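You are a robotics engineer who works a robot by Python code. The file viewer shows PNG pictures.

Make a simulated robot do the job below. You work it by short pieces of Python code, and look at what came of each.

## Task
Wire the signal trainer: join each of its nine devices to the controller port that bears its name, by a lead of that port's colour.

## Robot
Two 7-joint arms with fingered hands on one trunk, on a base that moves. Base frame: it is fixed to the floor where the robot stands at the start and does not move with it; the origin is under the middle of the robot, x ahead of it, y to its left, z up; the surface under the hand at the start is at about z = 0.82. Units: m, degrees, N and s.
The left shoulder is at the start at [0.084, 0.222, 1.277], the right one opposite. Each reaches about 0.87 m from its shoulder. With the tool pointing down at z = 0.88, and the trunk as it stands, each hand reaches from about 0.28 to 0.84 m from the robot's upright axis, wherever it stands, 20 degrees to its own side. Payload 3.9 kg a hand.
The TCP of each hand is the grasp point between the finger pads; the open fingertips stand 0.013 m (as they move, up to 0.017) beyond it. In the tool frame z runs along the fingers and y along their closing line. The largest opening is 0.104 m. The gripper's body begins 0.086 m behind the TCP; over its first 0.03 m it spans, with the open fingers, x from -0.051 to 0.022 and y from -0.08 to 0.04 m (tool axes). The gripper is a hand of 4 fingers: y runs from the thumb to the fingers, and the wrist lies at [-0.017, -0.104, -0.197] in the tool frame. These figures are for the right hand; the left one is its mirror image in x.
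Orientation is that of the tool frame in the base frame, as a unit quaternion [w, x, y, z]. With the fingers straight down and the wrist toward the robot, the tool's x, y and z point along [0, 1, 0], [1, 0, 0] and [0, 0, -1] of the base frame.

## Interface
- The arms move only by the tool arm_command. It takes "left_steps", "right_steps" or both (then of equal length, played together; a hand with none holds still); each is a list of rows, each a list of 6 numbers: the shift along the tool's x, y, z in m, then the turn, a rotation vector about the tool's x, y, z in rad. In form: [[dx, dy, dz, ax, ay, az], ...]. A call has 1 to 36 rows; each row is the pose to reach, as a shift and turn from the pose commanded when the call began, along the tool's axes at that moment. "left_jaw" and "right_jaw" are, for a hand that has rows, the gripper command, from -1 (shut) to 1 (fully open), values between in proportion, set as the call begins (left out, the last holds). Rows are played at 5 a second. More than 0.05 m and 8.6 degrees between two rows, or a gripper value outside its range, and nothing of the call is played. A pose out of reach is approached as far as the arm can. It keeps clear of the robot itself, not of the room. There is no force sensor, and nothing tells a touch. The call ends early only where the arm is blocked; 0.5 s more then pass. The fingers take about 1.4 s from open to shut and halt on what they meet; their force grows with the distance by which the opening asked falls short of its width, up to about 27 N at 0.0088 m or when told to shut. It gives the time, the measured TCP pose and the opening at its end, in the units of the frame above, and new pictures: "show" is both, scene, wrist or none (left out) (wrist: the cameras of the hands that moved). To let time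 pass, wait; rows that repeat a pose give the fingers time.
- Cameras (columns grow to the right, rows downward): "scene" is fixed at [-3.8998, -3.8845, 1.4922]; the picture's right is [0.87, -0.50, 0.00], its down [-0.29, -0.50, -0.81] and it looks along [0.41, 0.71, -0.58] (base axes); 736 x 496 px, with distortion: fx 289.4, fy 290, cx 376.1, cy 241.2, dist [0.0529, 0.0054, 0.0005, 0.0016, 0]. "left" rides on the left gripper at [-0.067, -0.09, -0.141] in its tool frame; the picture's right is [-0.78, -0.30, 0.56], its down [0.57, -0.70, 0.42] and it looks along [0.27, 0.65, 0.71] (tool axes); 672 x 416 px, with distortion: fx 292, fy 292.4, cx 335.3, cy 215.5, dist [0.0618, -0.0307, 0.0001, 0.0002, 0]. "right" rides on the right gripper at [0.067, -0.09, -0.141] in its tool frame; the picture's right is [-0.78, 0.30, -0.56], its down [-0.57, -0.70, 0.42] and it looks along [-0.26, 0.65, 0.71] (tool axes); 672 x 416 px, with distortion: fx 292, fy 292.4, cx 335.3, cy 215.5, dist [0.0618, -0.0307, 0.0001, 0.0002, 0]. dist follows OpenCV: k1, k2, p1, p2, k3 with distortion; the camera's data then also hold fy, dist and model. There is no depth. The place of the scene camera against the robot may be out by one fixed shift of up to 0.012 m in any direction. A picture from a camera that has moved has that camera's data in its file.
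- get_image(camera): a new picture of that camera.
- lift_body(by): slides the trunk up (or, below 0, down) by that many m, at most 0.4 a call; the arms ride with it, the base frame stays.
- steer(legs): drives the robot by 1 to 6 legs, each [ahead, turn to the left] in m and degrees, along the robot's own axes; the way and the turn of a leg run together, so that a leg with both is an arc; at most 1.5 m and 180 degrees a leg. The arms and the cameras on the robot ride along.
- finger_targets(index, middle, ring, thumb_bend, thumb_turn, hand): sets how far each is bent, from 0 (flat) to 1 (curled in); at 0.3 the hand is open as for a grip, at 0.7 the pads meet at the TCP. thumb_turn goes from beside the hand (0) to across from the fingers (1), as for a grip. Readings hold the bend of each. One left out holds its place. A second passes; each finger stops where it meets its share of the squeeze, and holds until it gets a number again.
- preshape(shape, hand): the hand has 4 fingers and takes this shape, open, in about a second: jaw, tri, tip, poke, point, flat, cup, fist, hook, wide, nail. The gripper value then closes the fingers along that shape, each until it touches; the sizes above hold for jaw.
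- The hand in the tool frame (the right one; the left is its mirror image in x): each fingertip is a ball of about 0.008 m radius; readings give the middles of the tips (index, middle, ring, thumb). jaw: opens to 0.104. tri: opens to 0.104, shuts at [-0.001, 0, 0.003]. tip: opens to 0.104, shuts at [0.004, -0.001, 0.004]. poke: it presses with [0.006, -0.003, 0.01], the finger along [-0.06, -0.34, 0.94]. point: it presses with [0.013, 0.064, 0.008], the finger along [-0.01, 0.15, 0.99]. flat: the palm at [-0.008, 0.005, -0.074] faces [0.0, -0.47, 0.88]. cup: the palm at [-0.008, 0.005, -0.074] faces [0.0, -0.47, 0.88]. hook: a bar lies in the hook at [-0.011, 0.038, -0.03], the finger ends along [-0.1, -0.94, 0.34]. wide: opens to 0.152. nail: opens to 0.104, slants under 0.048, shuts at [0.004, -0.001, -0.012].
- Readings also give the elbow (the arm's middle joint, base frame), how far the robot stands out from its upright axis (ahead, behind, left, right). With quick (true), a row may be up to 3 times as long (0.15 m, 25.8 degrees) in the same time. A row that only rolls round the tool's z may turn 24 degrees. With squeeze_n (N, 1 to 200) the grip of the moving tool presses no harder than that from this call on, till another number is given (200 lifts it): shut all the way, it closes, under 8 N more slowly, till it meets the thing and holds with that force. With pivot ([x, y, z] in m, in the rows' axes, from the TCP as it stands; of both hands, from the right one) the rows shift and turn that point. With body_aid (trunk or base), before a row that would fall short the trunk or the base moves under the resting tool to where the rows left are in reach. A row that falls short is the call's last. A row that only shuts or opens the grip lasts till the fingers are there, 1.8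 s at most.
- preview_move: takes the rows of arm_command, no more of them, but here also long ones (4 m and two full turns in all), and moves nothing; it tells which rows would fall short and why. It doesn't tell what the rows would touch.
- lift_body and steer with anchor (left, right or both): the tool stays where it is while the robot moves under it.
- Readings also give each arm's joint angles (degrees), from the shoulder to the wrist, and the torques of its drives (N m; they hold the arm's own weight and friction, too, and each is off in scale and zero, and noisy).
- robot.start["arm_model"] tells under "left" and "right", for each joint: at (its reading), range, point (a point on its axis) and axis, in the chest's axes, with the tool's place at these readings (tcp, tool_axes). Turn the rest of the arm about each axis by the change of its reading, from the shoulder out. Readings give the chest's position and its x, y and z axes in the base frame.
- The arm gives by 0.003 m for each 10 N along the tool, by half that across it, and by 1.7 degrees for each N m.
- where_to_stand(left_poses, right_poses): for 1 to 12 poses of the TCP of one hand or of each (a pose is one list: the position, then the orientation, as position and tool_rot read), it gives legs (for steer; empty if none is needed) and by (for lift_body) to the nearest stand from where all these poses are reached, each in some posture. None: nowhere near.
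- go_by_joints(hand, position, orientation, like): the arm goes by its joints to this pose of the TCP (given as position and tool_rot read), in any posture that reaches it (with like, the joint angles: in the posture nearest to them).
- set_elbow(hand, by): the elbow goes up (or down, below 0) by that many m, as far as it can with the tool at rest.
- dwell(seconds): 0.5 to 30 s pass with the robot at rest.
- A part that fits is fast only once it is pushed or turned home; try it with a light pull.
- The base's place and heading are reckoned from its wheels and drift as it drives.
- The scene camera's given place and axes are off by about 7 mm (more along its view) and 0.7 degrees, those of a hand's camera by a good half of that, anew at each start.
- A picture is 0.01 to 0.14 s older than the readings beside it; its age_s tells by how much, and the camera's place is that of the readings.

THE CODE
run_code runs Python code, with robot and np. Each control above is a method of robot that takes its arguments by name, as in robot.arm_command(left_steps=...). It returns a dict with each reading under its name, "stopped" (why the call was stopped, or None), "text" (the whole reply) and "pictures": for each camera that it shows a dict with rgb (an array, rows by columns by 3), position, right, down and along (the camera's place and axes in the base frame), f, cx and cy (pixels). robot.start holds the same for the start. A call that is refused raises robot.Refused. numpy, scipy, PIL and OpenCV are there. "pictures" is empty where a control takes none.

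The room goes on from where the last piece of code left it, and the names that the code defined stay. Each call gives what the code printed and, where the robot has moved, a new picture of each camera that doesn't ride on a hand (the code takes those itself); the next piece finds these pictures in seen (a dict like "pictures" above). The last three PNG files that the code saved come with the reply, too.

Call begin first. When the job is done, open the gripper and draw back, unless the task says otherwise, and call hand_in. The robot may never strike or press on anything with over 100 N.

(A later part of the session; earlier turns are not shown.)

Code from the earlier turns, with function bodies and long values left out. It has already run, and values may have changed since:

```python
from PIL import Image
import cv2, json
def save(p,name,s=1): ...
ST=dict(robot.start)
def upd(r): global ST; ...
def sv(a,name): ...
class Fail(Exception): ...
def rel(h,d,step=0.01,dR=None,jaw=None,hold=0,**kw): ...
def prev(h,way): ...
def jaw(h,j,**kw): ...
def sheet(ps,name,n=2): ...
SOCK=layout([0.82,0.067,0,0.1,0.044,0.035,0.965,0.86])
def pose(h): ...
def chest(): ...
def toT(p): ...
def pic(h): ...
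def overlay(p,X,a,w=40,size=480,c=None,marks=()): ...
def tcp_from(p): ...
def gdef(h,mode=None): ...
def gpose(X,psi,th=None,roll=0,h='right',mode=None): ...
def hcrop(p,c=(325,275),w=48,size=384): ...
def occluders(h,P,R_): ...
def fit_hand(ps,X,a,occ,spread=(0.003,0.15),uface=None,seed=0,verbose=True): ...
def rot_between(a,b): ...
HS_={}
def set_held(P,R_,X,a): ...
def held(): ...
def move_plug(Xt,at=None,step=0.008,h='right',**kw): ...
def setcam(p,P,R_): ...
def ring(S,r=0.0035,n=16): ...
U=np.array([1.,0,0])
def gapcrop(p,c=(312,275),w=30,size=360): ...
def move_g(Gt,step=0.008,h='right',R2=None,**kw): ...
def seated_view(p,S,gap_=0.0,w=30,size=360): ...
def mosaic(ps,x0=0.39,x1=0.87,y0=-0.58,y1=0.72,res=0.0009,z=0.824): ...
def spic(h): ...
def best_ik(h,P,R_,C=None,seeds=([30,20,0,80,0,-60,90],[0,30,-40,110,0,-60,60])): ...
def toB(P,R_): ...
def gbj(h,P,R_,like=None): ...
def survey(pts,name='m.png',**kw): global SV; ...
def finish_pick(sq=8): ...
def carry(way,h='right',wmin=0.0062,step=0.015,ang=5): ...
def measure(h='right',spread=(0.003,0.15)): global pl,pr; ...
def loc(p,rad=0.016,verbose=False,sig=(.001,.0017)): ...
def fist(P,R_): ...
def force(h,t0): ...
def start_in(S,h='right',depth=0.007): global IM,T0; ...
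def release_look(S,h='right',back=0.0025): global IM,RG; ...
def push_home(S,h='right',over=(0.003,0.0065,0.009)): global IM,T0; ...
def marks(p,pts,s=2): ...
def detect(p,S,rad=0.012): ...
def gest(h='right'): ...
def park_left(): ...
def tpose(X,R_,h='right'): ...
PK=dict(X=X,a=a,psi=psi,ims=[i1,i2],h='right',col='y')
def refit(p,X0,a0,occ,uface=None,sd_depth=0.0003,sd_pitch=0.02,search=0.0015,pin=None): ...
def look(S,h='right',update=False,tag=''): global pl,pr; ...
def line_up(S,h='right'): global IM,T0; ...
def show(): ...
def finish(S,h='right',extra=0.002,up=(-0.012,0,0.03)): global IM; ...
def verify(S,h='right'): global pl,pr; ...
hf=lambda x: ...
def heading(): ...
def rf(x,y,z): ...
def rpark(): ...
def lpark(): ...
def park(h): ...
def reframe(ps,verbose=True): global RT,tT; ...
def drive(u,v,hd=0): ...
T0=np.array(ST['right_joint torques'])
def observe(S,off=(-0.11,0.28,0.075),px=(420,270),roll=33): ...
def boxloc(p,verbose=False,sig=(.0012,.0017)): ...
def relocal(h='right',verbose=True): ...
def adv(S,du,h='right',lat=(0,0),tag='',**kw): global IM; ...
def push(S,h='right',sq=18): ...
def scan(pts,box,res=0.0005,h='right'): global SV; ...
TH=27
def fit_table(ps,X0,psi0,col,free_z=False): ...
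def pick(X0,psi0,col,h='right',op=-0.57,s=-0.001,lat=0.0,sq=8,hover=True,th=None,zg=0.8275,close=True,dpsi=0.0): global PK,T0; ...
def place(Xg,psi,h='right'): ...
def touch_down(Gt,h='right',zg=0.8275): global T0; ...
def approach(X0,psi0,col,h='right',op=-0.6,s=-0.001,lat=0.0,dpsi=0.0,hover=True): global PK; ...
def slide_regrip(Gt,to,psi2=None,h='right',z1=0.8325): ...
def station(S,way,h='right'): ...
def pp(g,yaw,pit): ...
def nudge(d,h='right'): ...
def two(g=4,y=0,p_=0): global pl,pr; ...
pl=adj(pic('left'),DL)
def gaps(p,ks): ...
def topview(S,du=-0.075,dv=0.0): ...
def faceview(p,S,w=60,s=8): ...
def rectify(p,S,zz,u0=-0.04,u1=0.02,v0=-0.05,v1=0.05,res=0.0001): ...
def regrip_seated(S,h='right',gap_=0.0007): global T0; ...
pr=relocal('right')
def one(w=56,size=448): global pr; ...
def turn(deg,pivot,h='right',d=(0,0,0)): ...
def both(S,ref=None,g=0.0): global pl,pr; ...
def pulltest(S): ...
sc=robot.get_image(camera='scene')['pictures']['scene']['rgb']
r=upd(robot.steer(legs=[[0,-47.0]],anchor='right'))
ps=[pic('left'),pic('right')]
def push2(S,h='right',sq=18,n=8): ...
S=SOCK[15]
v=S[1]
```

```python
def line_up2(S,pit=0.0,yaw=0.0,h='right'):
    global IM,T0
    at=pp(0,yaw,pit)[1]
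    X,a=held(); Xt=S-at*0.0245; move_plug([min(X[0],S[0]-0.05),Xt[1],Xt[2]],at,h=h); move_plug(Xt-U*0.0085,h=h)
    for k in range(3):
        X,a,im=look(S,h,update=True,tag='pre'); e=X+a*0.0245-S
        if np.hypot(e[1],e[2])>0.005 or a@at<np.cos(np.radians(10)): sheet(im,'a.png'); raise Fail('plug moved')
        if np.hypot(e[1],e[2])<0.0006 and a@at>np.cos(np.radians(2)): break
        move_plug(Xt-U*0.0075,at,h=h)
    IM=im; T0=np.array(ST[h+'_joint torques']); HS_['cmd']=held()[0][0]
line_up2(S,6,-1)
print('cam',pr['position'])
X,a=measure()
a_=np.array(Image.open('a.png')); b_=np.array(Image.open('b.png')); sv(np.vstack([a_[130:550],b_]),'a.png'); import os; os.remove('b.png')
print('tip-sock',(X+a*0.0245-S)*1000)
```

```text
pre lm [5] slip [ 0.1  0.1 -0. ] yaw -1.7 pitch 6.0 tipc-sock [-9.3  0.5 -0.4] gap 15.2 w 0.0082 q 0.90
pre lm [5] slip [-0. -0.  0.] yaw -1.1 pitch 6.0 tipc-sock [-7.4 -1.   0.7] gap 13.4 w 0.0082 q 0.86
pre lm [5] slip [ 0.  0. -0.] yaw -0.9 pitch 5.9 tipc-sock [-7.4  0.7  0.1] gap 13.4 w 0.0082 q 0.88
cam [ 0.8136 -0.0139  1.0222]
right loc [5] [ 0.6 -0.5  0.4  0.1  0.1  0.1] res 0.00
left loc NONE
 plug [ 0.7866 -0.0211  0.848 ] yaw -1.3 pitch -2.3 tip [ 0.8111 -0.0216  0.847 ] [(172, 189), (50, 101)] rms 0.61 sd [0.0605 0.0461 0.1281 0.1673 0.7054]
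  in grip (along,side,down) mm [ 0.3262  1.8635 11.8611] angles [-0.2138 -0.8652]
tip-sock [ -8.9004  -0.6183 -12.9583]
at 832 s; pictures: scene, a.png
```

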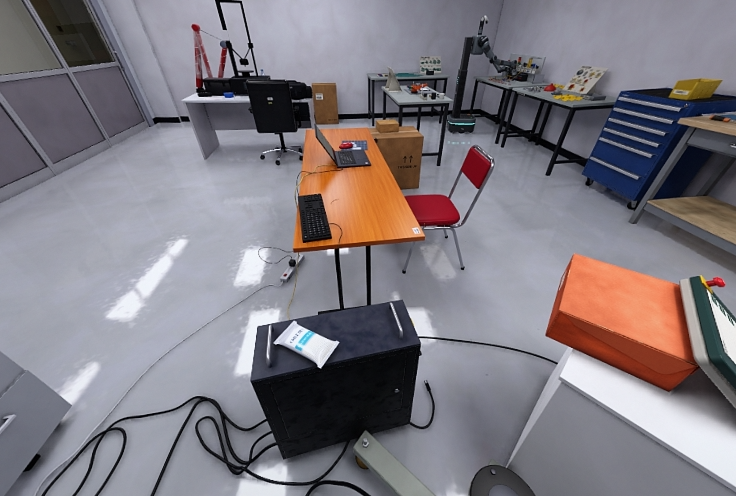

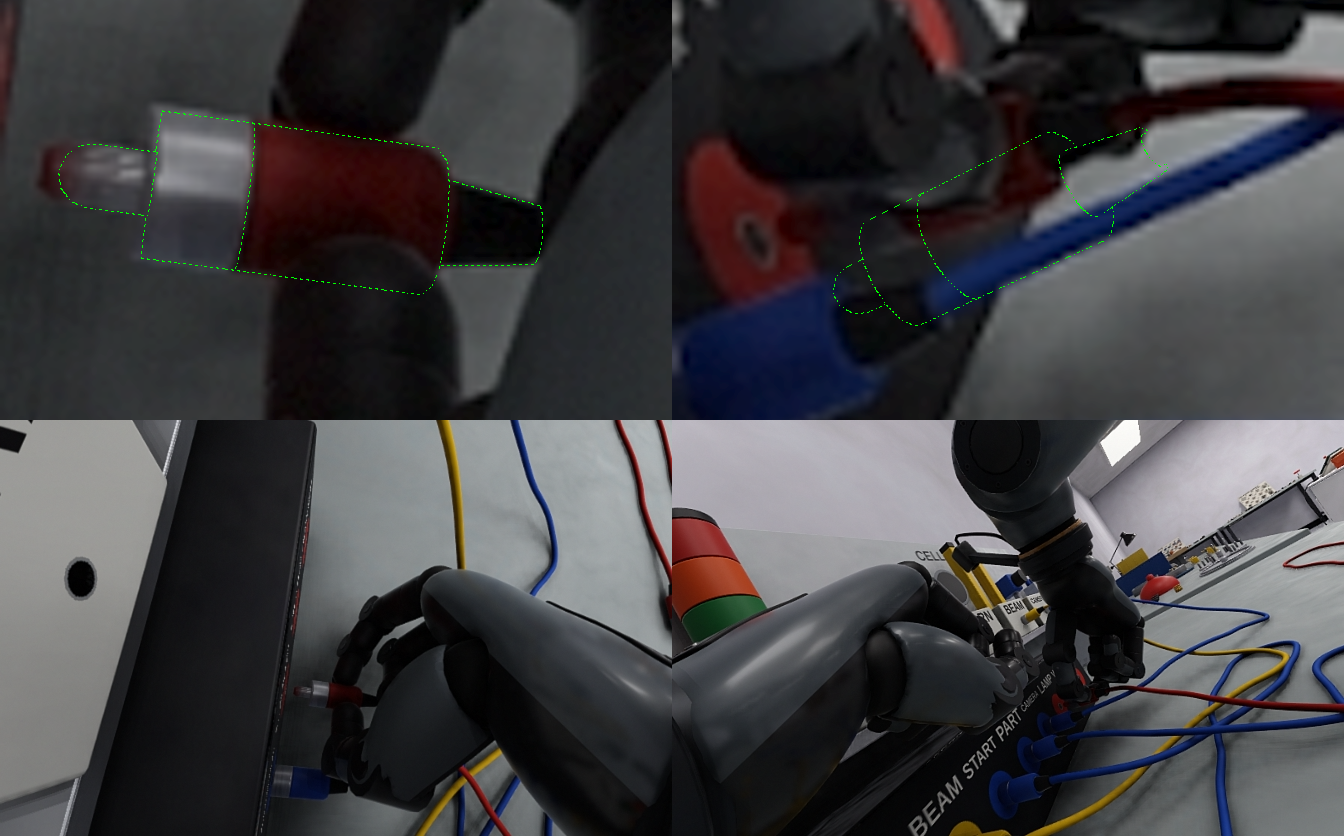

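```python
a=pp(0,-0.9,5.9)[1]; X=S+np.array([-7.4,0.7,0.1])/1000-a*0.0245
set_held(HS_['P'],HS_['R'],X,a)
X,a,im=look(S,update=True,tag='restored'); IM=im
sheet([overlay(pr,X,a,56,672,None,ring(S)),overlay(pl,X,a,42,672,None,ring(S))],'a.png')
```

```text
restored lm [5] slip [ 0.5 -0.8 -0.1] yaw -0.9 pitch 5.9 tipc-sock [-6.9 -0.1  0. ] gap 12.9 w 0.0082 q 0.89
at 832 s; pictures: a.png
```

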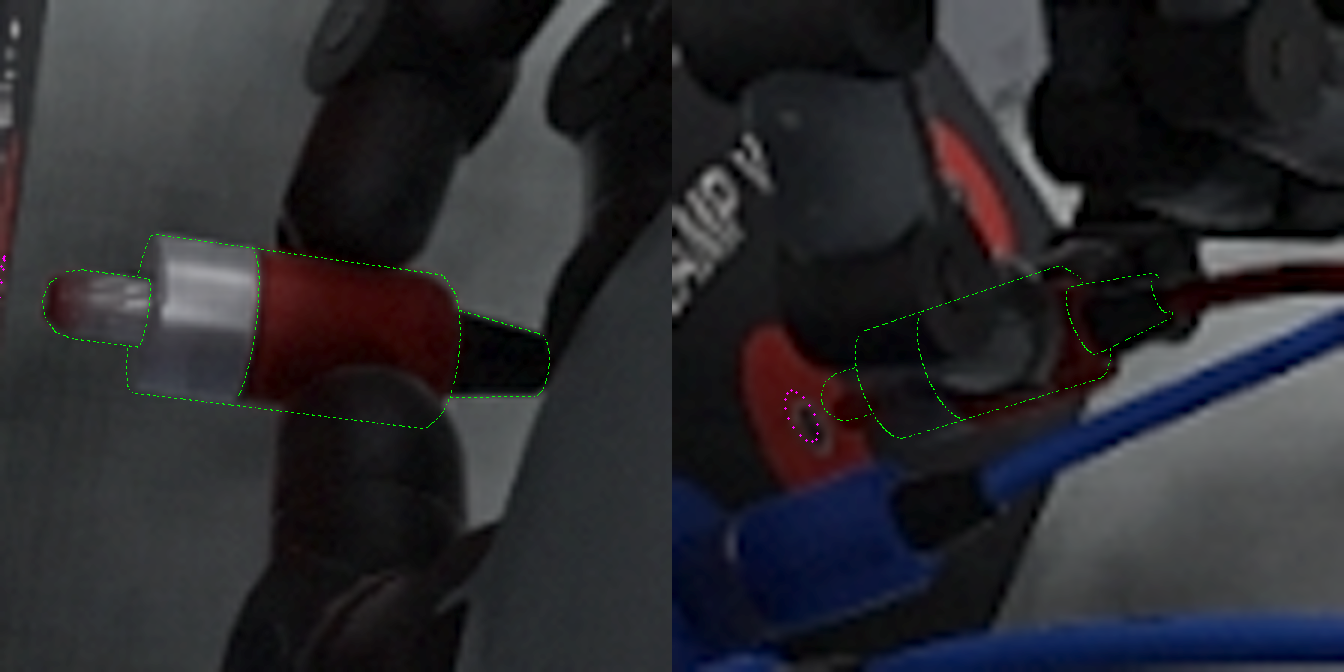

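```python
def push2(S,h='right',sq=18,n=8,lift=0.0):
    x0=HS_['x'].copy(); X,a=held(); e=(S-X-a*0.0245)[1:]
    HS_['cmd']=X[0]
    X,a,F=adv(S,S[0]-0.0275+0.003-X[0],h,lat=np.clip(e*0.5,-.0007,.0007)); X,a,F=adv(S,0.003,h)
    e=X+a*0.0245-S
    if np.hypot(e[1],e[2])>0.003 or e[0]<-0.0028: show(); raise Fail('not started')
    if lift:
        X,a,F=adv(S,0.001,h,lat=(0,lift)); tip=X+a*0.0245; tip[2]=S[2]; a=(tip-X)/np.linalg.norm(tip-X); set_held(HS_['P'],HS_['R'],X,a)
    jaw(h,-1,squeeze_n=sq); done=False; tot=0; gs=[]
    for k in range(n):
        yaw=np.degrees(np.arctan2(a[1],a[0]))
        if abs(yaw)>1.8 and abs(tot)<6:
            d=-float(np.clip(0.75*yaw,-2.5,2.5)); tot+=d; turn(d,S); X,a=held()
        lat=np.array([0.0002,np.clip((S-X)[2]*0.4,-0.0006,0.0006)])
        F0=F; X,a,F=adv(S,0.0024,h,lat=lat)
        p=pic(h); Xr,ar,q=refit(p,*held(),occluders(h,*tcp_from(p)),S[0],search=0.003); gr=(S[0]-(Xr+ar*0.0185)[0])*1000; gs.append(gr); print('      gap by reading %.1f'%gr)
        g_=S[0]-(X+a*0.0185)[0]
        if g_<0.001 and gr<1.5: done=True; break
        if F[0]>17 or ST[h+'_width']<0.0035 or np.linalg.norm(HS_['x']-x0)>0.008 or a[0]<np.cos(np.radians(9)): break
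    show(); return done
print(push2(S,lift=0.002))
```

```text
cmd 3.0 F [1.1 0.  0.1] lm [5] slip [-0.5  0.2  0.1] yaw -0.1 pitch 5.9 tipc-sock [-2.7  0.  -0.1] gap 8.6 w 0.008 q 0.83
 cmd 6.0 F [2.4 0.3 0.4] lm [5] slip [-1.1  0.2  0.2] yaw -0.1 pitch 5.9 tipc-sock [-1.3  0.   0.1] gap 7.2 w 0.0074 q 0.82
 cmd 7.0 F [ 3.7 -0.2  1.3] lm [5] slip [-0.1  0.1  0. ] yaw 1.1 pitch 5.8 tipc-sock [-0.5  0.1  2. ] gap 6.5 w 0.0065 q 0.92
 cmd 9.4 F [ 5.3 -0.2  1.5] lm [5] slip [-1.3  0.2  0.2] yaw 0.1 pitch 1.3 tipc-sock [-0.5 -0.1 -0.2] gap 6.5 w 0.0049 q 0.74
      gap by reading 5.9
 cmd 11.8 F [8.2 1.  1.9] lm [5] slip [-0.4 -0.2  0.1] yaw 0.9 pitch 1.2 tipc-sock [ 0.4 -0.2 -0.2] gap 5.6 w 0.0046 q 0.74
      gap by reading 3.9
 cmd 14.2 F [11.1  0.4  1.7] lm [5] slip [-0.3 -0.1  0.1] yaw 0.6 pitch 1.3 tipc-sock [ 1.6 -0.1  0.2] gap 4.4 w 0.0045 q 0.73
      gap by reading 3.4
 cmd 16.6 F [11.4  1.3  2.5] lm [5] slip [-0.4  0.   0.1] yaw 0.4 pitch 1.3 tipc-sock [ 1.9 -0.   0.7] gap 4.0 w 0.0045 q 0.72
      gap by reading 2.6
 cmd 19.0 F [10.5  1.2  1.3] lm [5] slip [ 0.1 -0.  -0. ] yaw -0.6 pitch 1.3 tipc-sock [5.1 0.1 1. ] gap 0.9 w 0.0046 q 0.69
      gap by reading -0.4
True
at 839 s; pictures: scene, a.png
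```

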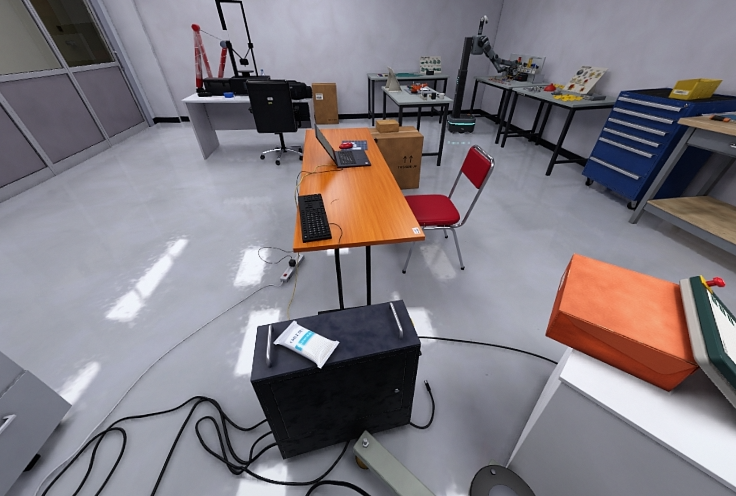

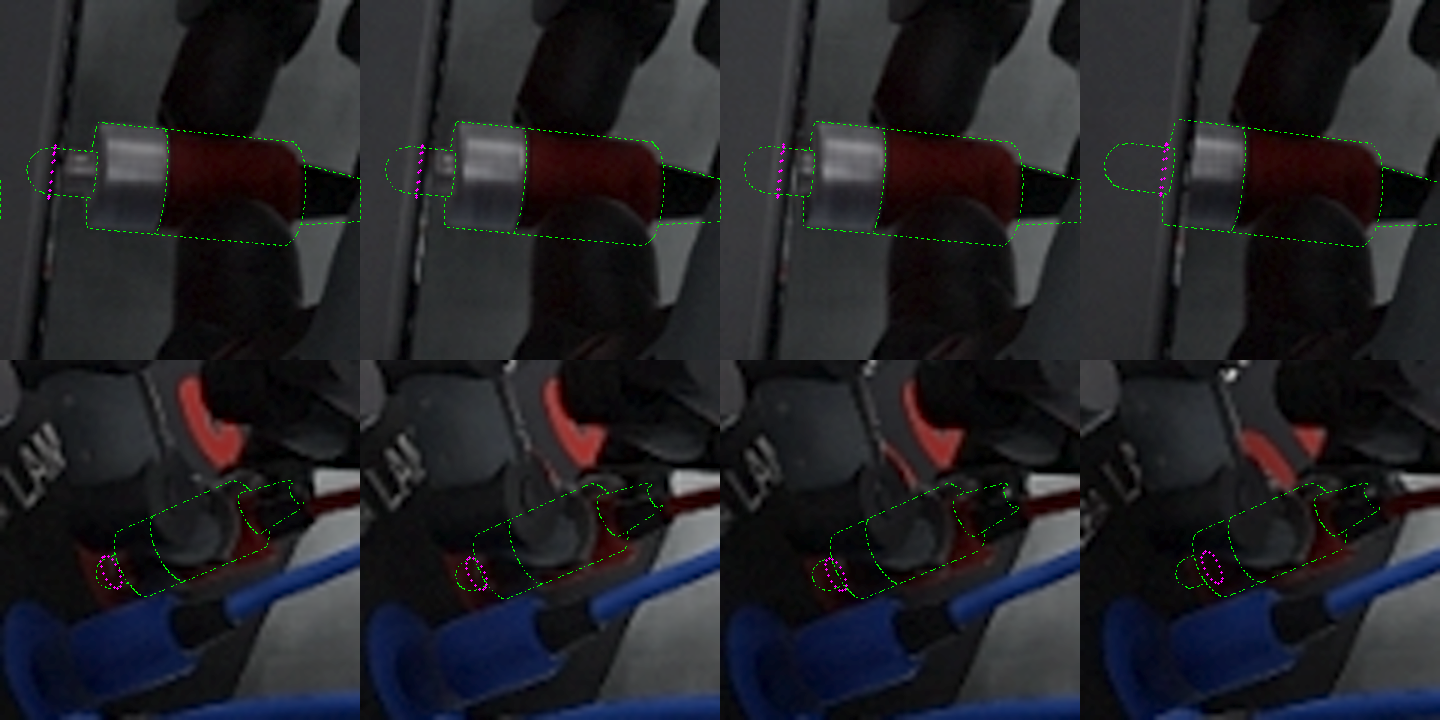

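```python
def finish2(S,h='right',up=(-0.012,0,0.03),extra=3.0):
    nudge([extra,0,0]); F=force(h,T0)
    nudge([-min(9,F[0]*0.55),0,0]); ok=False
    for k in range(5):
        nudge([-1.5,0,0])
        if force(h,T0)[0]<-3.8: ok=True; break
    print('PULL TEST', 'held' if ok else 'NOT HELD')
    if not ok: return None
    nudge([4,0,0]); nudge([3,0,0]); F=force(h,T0); nudge([-min(6,max(0,(F[0]-2)*0.5)),0,0])
    jaw(h,-0.55); rel(h,up,step=0.008); rel(h,[-0.035,0,0.0],step=0.012); return verify(S,h)
finish2(S)
```

```text
F [15.1  0.8  0.6] w 0.0051
F [ 2.4  1.  -0.1] w 0.005
F [-0.8  2.3  1. ] w 0.005
F [-1.8  0.7 -0.6] w 0.0051
F [-3.1  1.2 -1.8] w 0.0052
F [-8.1  0.7 -1.9] w 0.0047
PULL TEST held
F [-0.1 -0.3 -0.8] w 0.0044
F [ 3.3 -0.3  0.5] w 0.0052
F [ 2.  -0.8  1.2] w 0.0047
right loc [5, 16, 17] [ 0.3  0.4 -0.1 -0.9  0.2  0.4] res 0.06
left loc [17] [-0.9  0.2  0.1 -0.2 -0.9  0.2] res 0.02
VERIFY gap 1.1 mm, lateral [ 1.4 -0.1] q 0.89
at 850 s; pictures: scene, b.png
```

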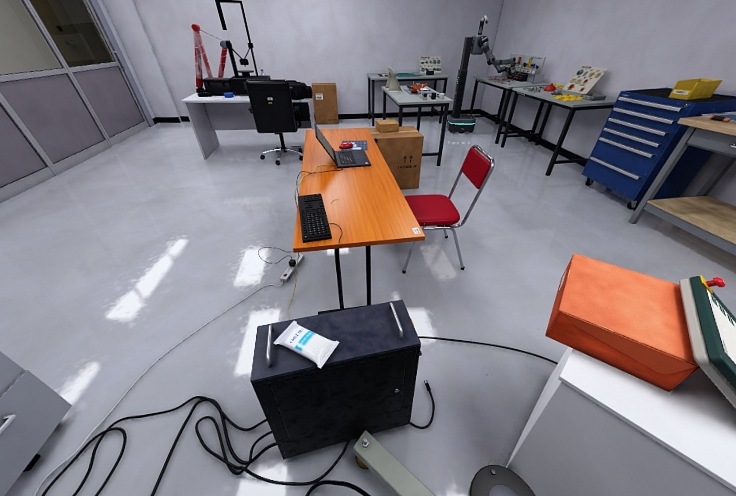

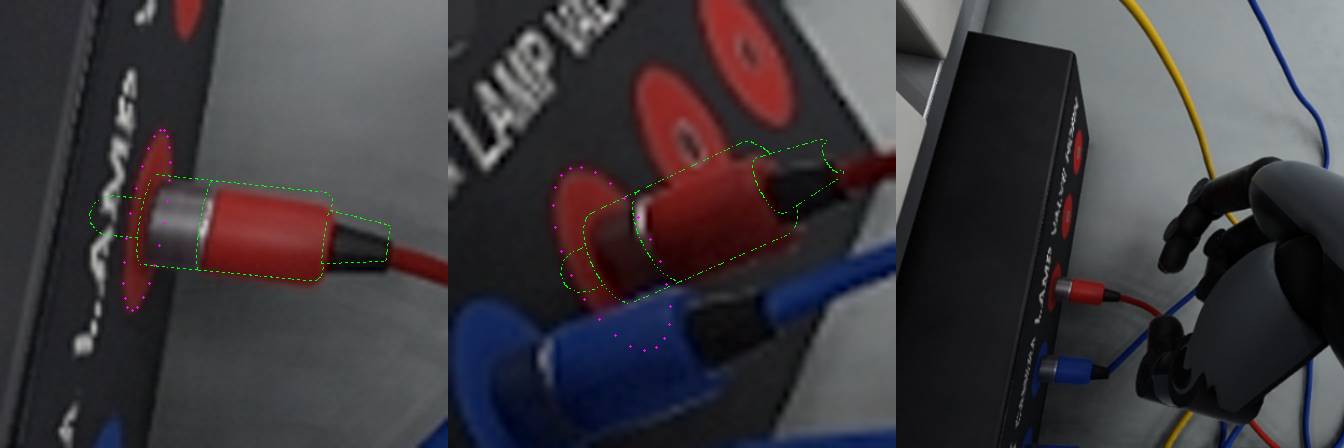

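```python
rel('right',[0.015,0.03,-0.005],step=0.02); p=loc(pic('right'),verbose=True)
def gaps(p,ks):
    ims=[]
    for k in ks:
        X,a,q=refit(p,SOCK[k]-U*0.0185,U,None,SOCK[k][0],search=0.002)
        print(k,'gap %.1f'%((SOCK[k][0]-(X+a*0.0185)[0])*1000),'front lat',((X+a*0.0185-SOCK[k])[1:]*1000).round(1),'yaw %.1f'%np.degrees(np.arctan2(a[1],a[0])),'q %.2f'%q); ims.append(seated_view(p,SOCK[k],w=42,size=504))
    return ims
gaps(p,[13,14,15])
sv(rectify(p,SOCK[14],0.86,-0.06,0.02,-0.07,0.07,0.000125),'a.png'); save(pic('left'),'b.png',2)
```

```text
right loc [5] [ 0.6 -0.4  0.2  0.1  0.2  0.1] res 0.00
13 gap 0.2 front lat [-1.1 -0.3] yaw -0.6 q 0.77
14 gap 0.5 front lat [-0.1 -0. ] yaw -0.6 q 0.91
15 gap 0.8 front lat [-0.1  0. ] yaw -3.1 q 0.93
at 851 s; pictures: scene, a.png, b.png
```

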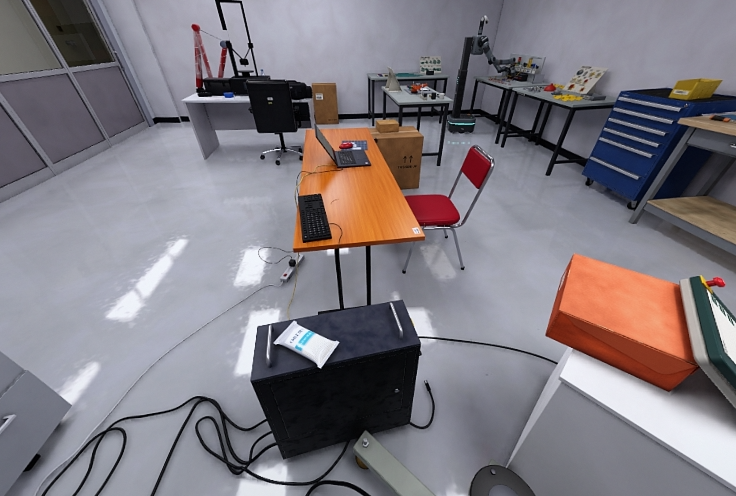

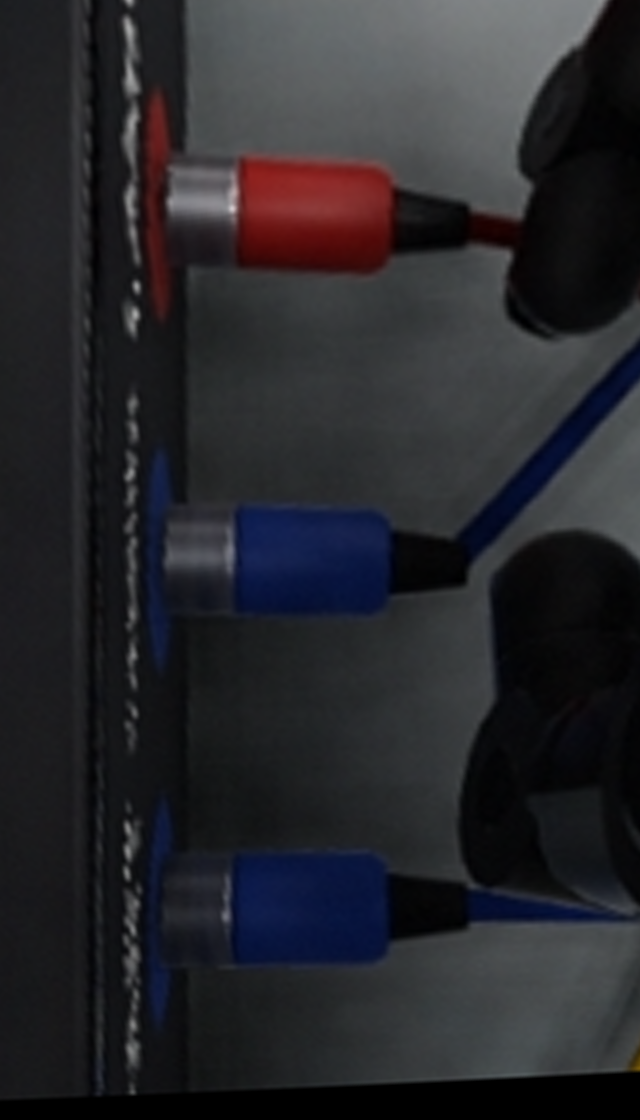

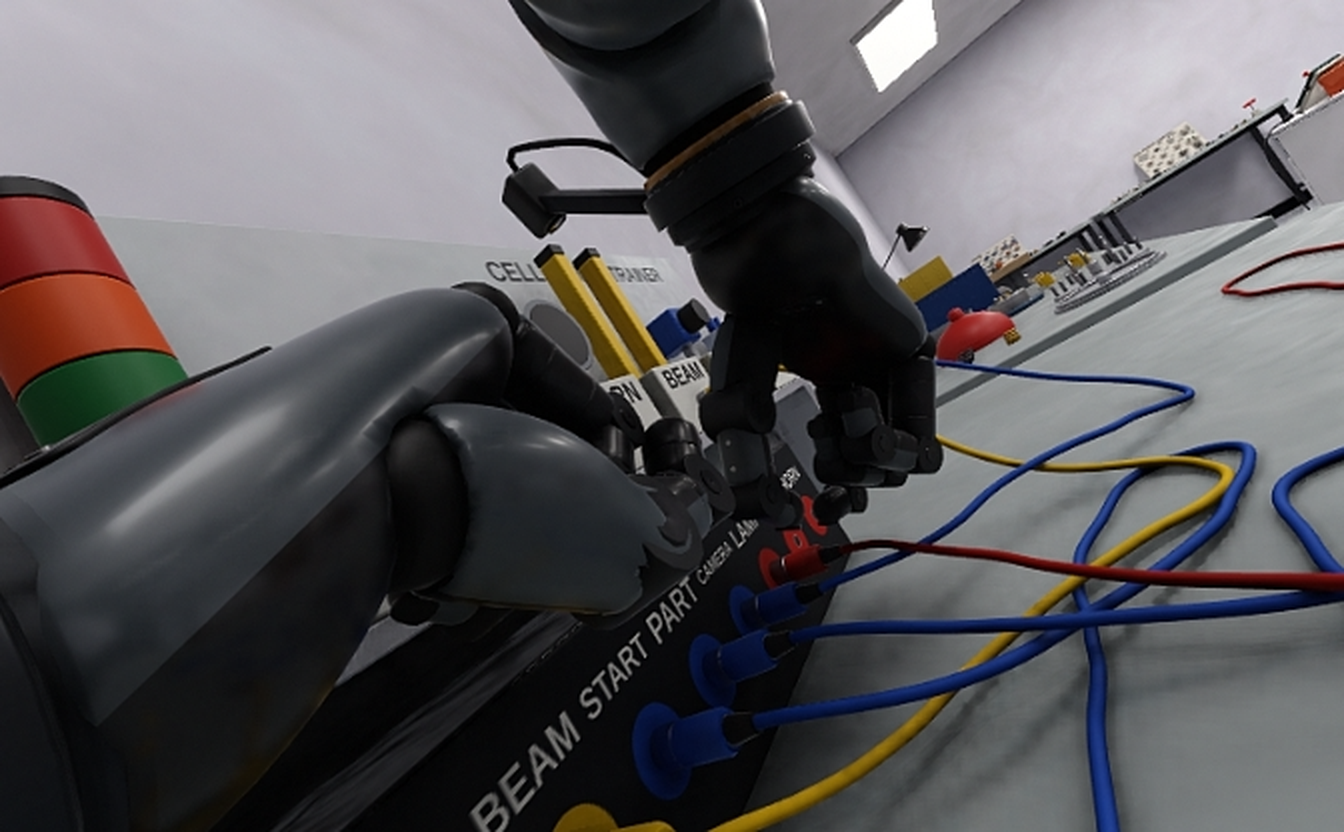

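```python
rel('right',[-0.06,-0.01,0.03],step=0.03); park('left'); park('right')
drive(0.18,0.0,0)
ps=[pic('left'),pic('right')]; reframe(ps)
print(prev('right',[gpose([0.60,-0.2,0.93],95,20,0),gpose([0.516,-0.16,0.872],95,TH,0),gpose([0.513,-0.12,0.828],95,TH,0),gpose([0.468,-0.125,0.828],95,TH,0)]))
scan([([0.62,-0.20,0.97],120),([0.60,-0.36,0.97],120),([0.56,-0.22,0.92],150)],(0.40,0.85,-0.55,0.25))
```

```text
drove [[0.0, -76.0], [0.33, 0.0], [0.0, 87.05]] None [ 0.1713 -0.0108  1.3315] -0.6840611211928087
reframe [ 0.0571  2.8905 -0.0446] [6, 4] cost 0.8
stand [ 0.1714 -0.0079  1.3315] heading -0.7
every row is in reach
right fingertips at the last pose, as now bent (base frame): [[0.401, -0.293, 0.827], [0.367, -0.311, 0.851], [0.354, -0.327, 0.85], [0.362, -0.28, 0.829]]
at 873 s; pictures: scene, m.png
```

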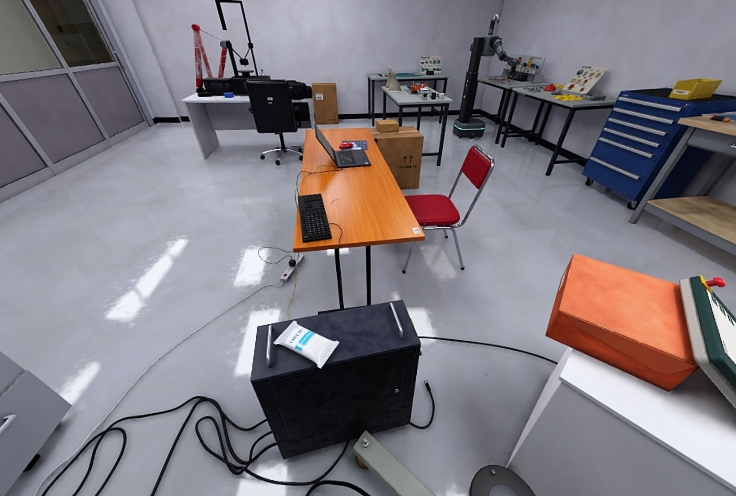

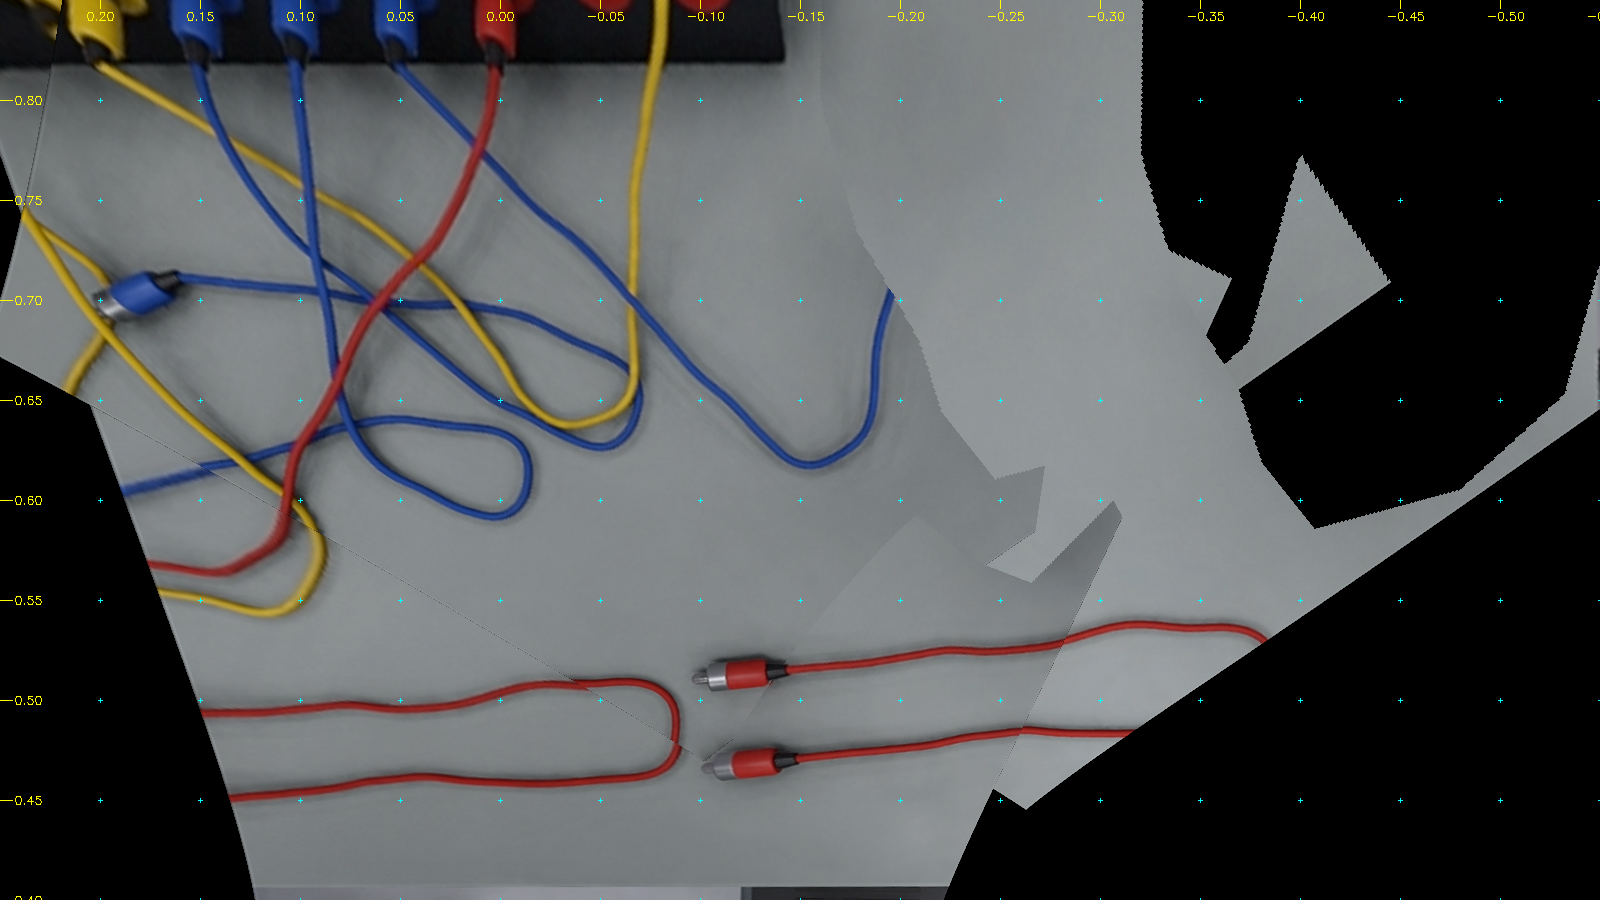

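```python
pick((0.513,-0.123),95,'r',op=-0.58)
```

```text
2nd fit [0.1 0.  0. ]
plug at [ 0.5132 -0.1247  0.8268] psi 95.9
  z 0.8275 read 0.8337 F [ -0.    0.5 -15.3]
down [-32.  19. -30. 118.   4. -42.  42.]
width 0.0085 0.0072 [0.008, 0.0087, -0.0117] [0.0019, -0.0164, -0.0132]
at 880 s; pictures: scene, a.png
```

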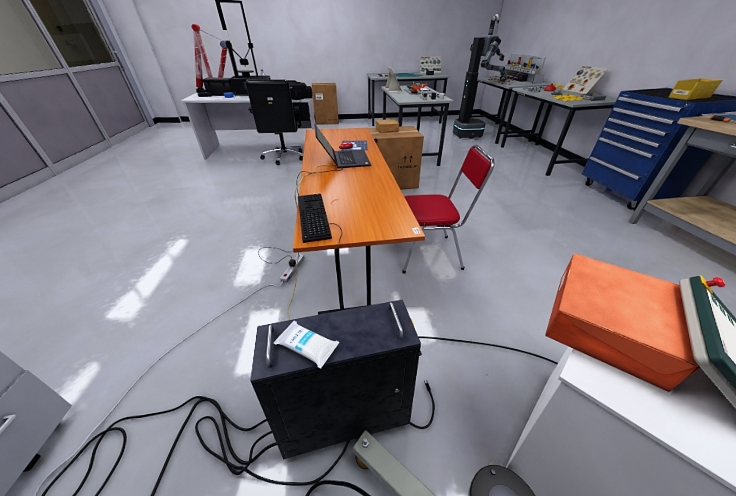

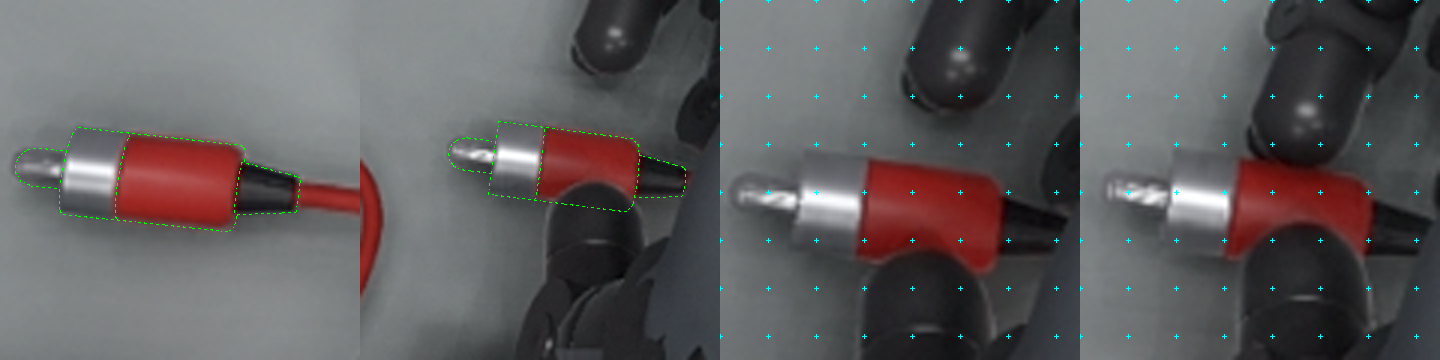

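```python
def regrip_at(to,psi2=None,h='right',z0=0.834):
    global T0
    HS_['P'],HS_['R']=pose(h)
    R2=None if psi2 is None else gpose([0,0,0],psi2,TH,0,h)[1]
    move_g([to[0],to[1],0.842],0.008,h,R2); move_g([to[0],to[1],z0],0.004,h); T0=np.array(ST[h+'_joint torques']); PK['ims']=[hcrop(pic(h),(335,272),45,360)]
    jaw(h,-0.64); PK['ims'].append(hcrop(pic(h),(335,272),45,360)); z_=0.8275
    for k in range(3):
        move_g([to[0],to[1],z_],0.004,h); F=force(h,T0); print('read %.4f'%(pose(h)[0]+pose(h)[1]@gdef(h)[0])[2],F.round(1))
        if F[2]<-1.5: break
        z_-=0.0013
    PK['ims'].append(hcrop(pic(h),(335,272),45,360)); finish_pick(8)
regrip_at((0.553,-0.135),92)
```

```text
read 0.8298 [-0.1  0.3 -3.5]
width 0.0117 0.008 [0.0084, 0.0093, -0.0123] [0.0, -0.0153, -0.0131]
at 888 s; pictures: scene, a.png
```

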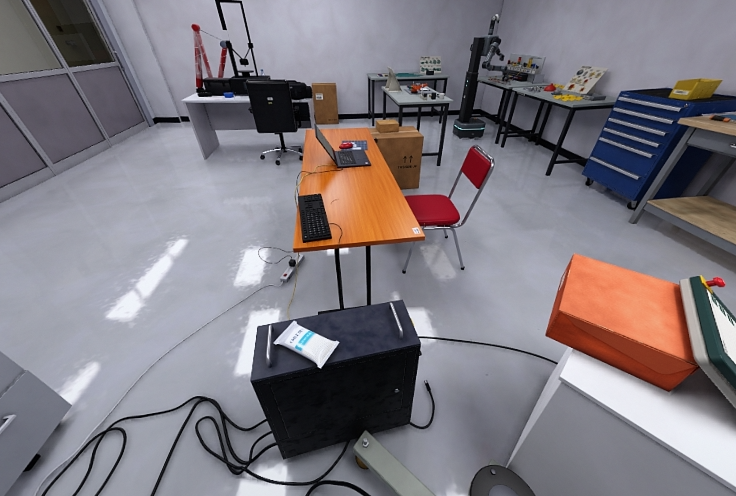

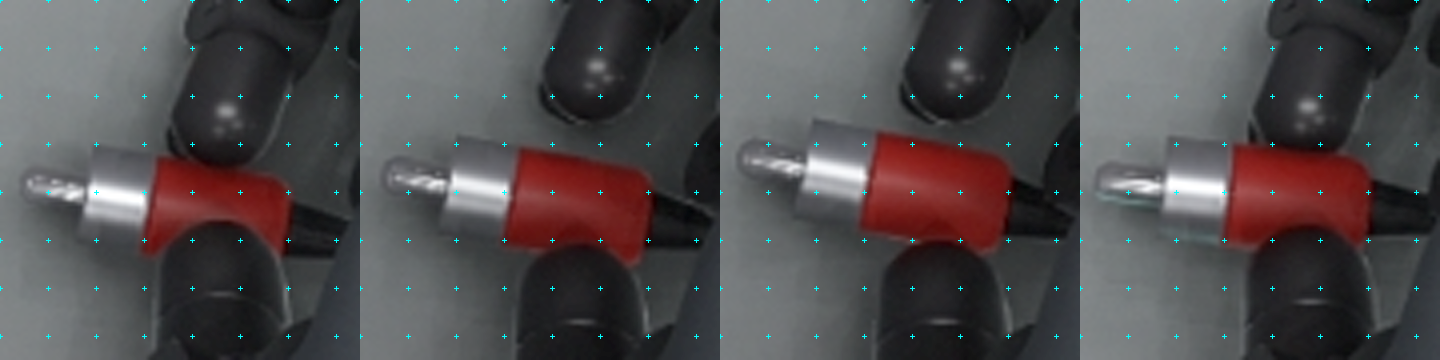

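```python
S=SOCK[8]; v=S[1]
station(S,[([0.57,-0.22,0.875],85,0),([0.63,-0.34,0.92],55,8),([0.70,-0.345,0.96],20,18),([0.75,v,0.969],-4,20),([0.775,v,0.969],-4,20)])
```

```text
[0.57, -0.22, 0.875] 0.008 [-28  22 -17 121  12 -49  45]
[0.63, -0.34, 0.92] 0.0079 [-17  16  -2 118   9 -70  64]
[0.7, -0.345, 0.96] 0.008 [  2  14  -2 109   0 -91 100]
[0.75, np.float64(-0.333), 0.969] 0.008 [ 14  13  -7  96  -4 -99 127]
[0.775, np.float64(-0.333), 0.969] 0.008 [ 18  13  -7  91  -4 -97 128]
obs [ 0.7794 -0.1982  1.0205] zmin 1.002 umax 0.825 gap 0.071
left [ 67.  22. -99.  64.  56.  36.  24.]
right loc [8] [ 2.2 -0.   0.5  0.   0.5 -0.1] res 0.01
left loc [8] [-0.2  0.6 -0.1 -0.6 -0.2  0.1] res 0.01
 plug [ 0.7763 -0.33    0.9674] yaw -2.3 pitch 1.8 tip [ 0.8008 -0.331   0.9682] [(179, 201), (82, 96)] rms 0.48 sd [0.0496 0.0403 0.0947 0.1581 0.4141]
  in grip (along,side,down) mm [ 1.3784 -1.1665  4.295 ] angles [-1.8418 -0.8833]
at 901 s; pictures: scene, a.png
```

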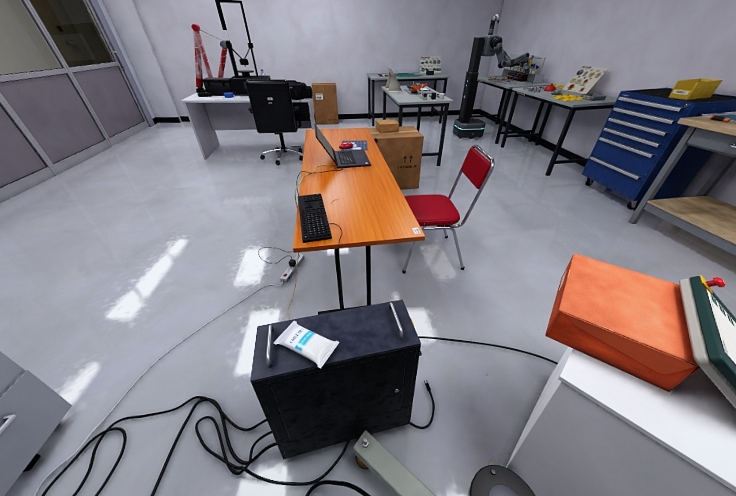

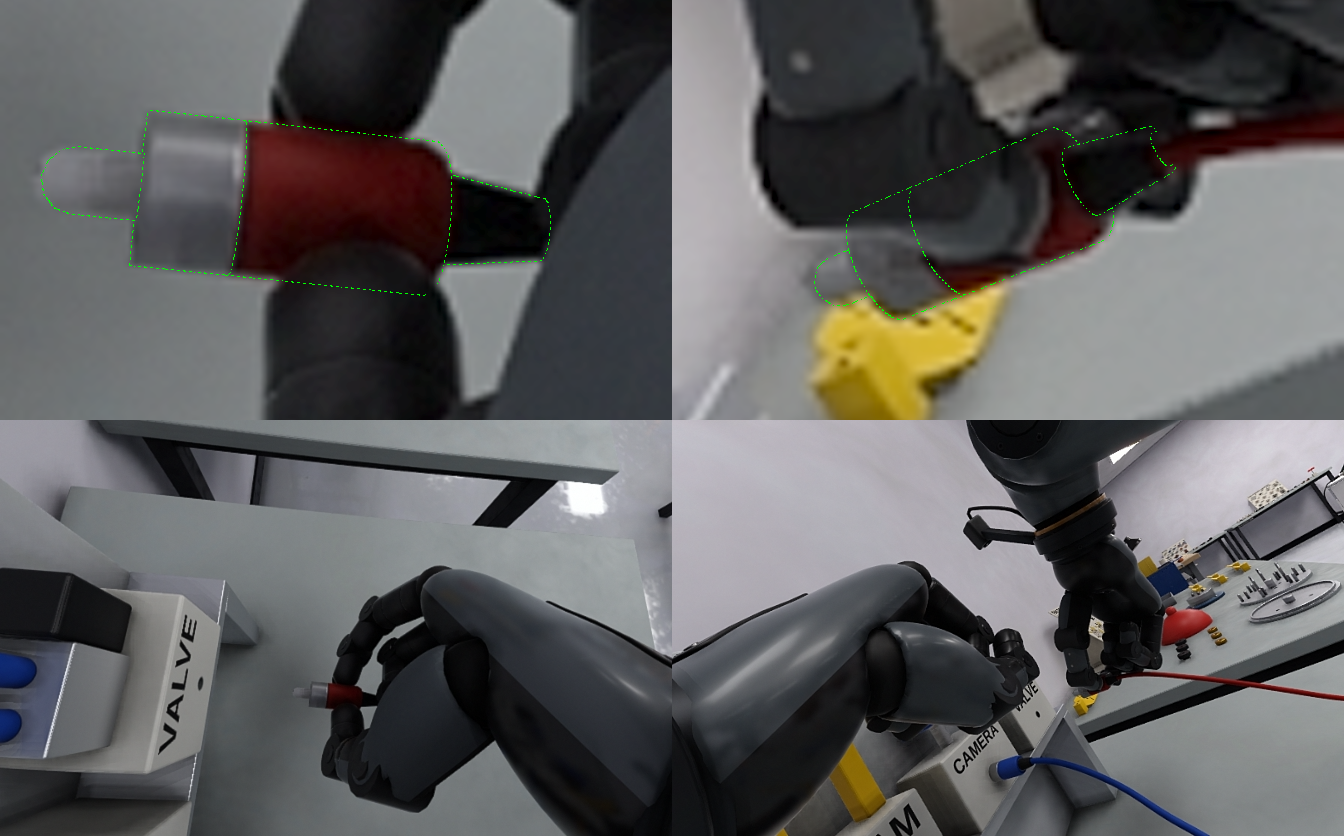

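```python
line_up2(S,0.5,-1.0)
ok=push2(S); print(ok)
```

```text
pre lm [] slip [-0.  0.  0.] yaw -1.1 pitch 0.4 tipc-sock [-7.4 -1.   0.1] gap 13.4 w 0.008 q 0.91
pre lm [] slip [-0. -0.  0.] yaw -1.2 pitch 0.4 tipc-sock [-7.6 -0.1 -1.5] gap 13.6 w 0.008 q 0.86
pre lm [] slip [ 0.  0. -0.] yaw -0.9 pitch 0.4 tipc-sock [-7.2  0.6  0.1] gap 13.2 w 0.008 q 0.90
 cmd 3.0 F [2.6 0.3 0.5] lm [] slip [-0.3 -0.1  0. ] yaw -0.8 pitch 0.3 tipc-sock [-1.8  0.   0. ] gap 7.8 w 0.008 q 0.86
 cmd 6.0 F [5.  1.2 0.6] lm [] slip [-1.3 -0.6  0.2] yaw -0.9 pitch 0.3 tipc-sock [-0.2 -0.1  0.2] gap 6.2 w 0.0083 q 0.86
 cmd 8.4 F [4.8 2.9 3.1] lm [] slip [-0.7 -0.2  0.1] yaw 2.0 pitch 0.2 tipc-sock [ 0.5 -0.   0.4] gap 5.5 w 0.0057 q 0.88
      gap by reading 3.3
F [5.5 1.9 2.3] w 0.0056 None
 cmd 10.8 F [6.9 2.  2.5] lm [] slip [-0.3  0.   0. ] yaw 1.3 pitch 0.1 tipc-sock [ 0.9 -0.3 -0.8] gap 5.1 w 0.0056 q 0.89
      gap by reading 4.2
 cmd 13.2 F [9.5 2.4 3.4] lm [] slip [-0.  -0.1  0. ] yaw 0.1 pitch 0.2 tipc-sock [ 1.9 -0.1 -0.3] gap 4.1 w 0.0059 q 0.88
      gap by reading 2.6
 cmd 15.6 F [12.4  3.3  3.2] lm [] slip [-0.4 -0.   0.1] yaw -1.1 pitch 0.3 tipc-sock [ 2.3 -0.2 -0.7] gap 3.7 w 0.0061 q 0.85
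      gap by reading 2.7
 cmd 18.0 F [9.5 3.4 2.8] lm [] slip [ 0.1 -0.  -0. ] yaw -1.4 pitch 0.4 tipc-sock [ 5.9 -0.3 -0. ] gap 0.1 w 0.0061 q 0.88
      gap by reading -1.0
True
at 911 s; pictures: scene, a.png
```

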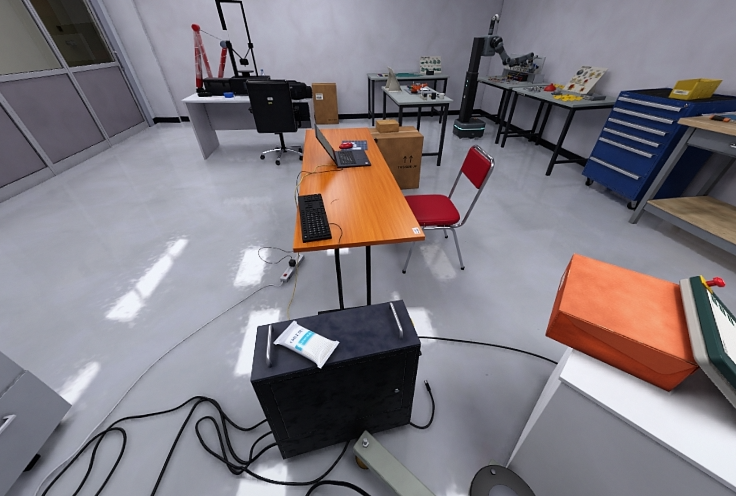

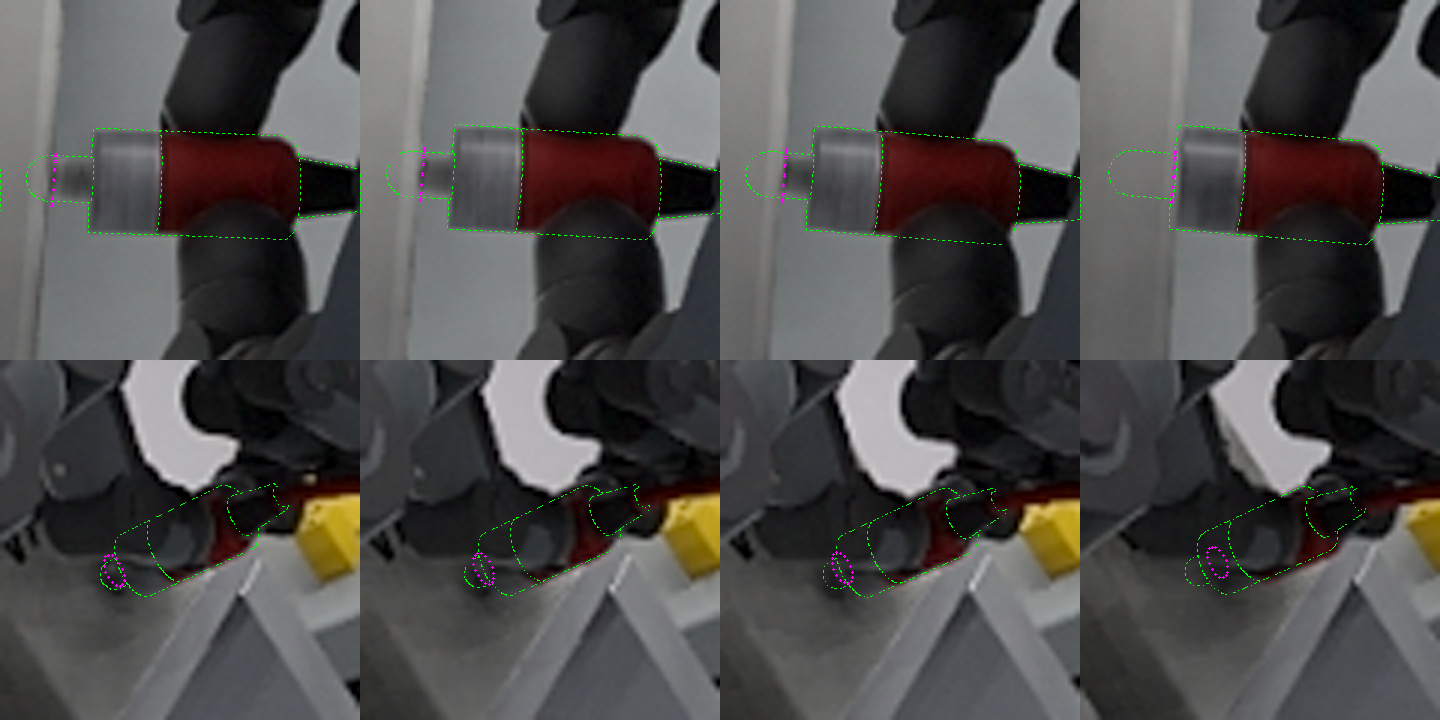

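```python
finish(S,extra=0.0025,up=(-0.02,0,0.02))
p=boxloc(loc(pic('right')),True); gaps(p,[7,8])
rel('right',[-0.05,0,0.02],step=0.03); park('left')
scan([([0.66,-0.36,1.0],100),([0.60,-0.30,0.97],140),([0.56,-0.22,0.93],150)],(0.40,0.85,-0.55,0.25))
```

```text
final F [14.   0.8  3.4]
unloaded F [3.4 2.  4.2]
right loc NONE
left loc NONE
VERIFY gap -2.3 mm, lateral [1.9 0.3] q 0.95
 boxloc 14 14 [ 0.  -1.6  1.6  0.3  0.1  0.1] cost 1.5
Traceback (most recent call last):
  File "code139", line 5, in gaps
    X,a,q=refit(p,SOCK[k]-U*0.0185,U,None,SOCK[k][0],search=0.002)
          ~~~~~^^^^^^^^^^^^^^^^^^^^^^^^^^^^^^^^^^^^^^^^^^^^^^^^^^^
  File "code56", line 11, in refit
    xs=rng.multivariate_normal(mu,cov,600); ed=edge(p,proj(p,mv(W,X,a,xs)),n[None]); sc=(ed/(ed+12)).sum(1)
                                               ~~~~^^^^^^^^^^^^^^^^^^^^^^^^^^^^^^^^
  File "code27", line 39, in edge
    gx,gy=grads(p); return np.linalg.norm(samp(gx,uv)*n[...,0:1]+samp(gy,uv)*n[...,1:2],axis=-1)
                                          ~~~~^^^^^^^
  File "code27", line 37, in samp
    return cv2.remap(im,U[...,0].copy(),U[...,1].copy(),cv2.INTER_CUBIC).reshape(m,-1)[:n].reshape(sh+(-1,))
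           ~~~~~~~~~^^^^^^^^^^^^^^^^^^^^^^^^^^^^^^^^^^^^^^^^^^^^^^^^^^^^
cv2.error: OpenCV(4.12.0) /io/opencv/modules/imgproc/src/imgwarp.cpp:1703: error: (-215:Assertion failed) !_map1.empty() in function 'remap'
at 917 s; pictures: scene, b.png
```

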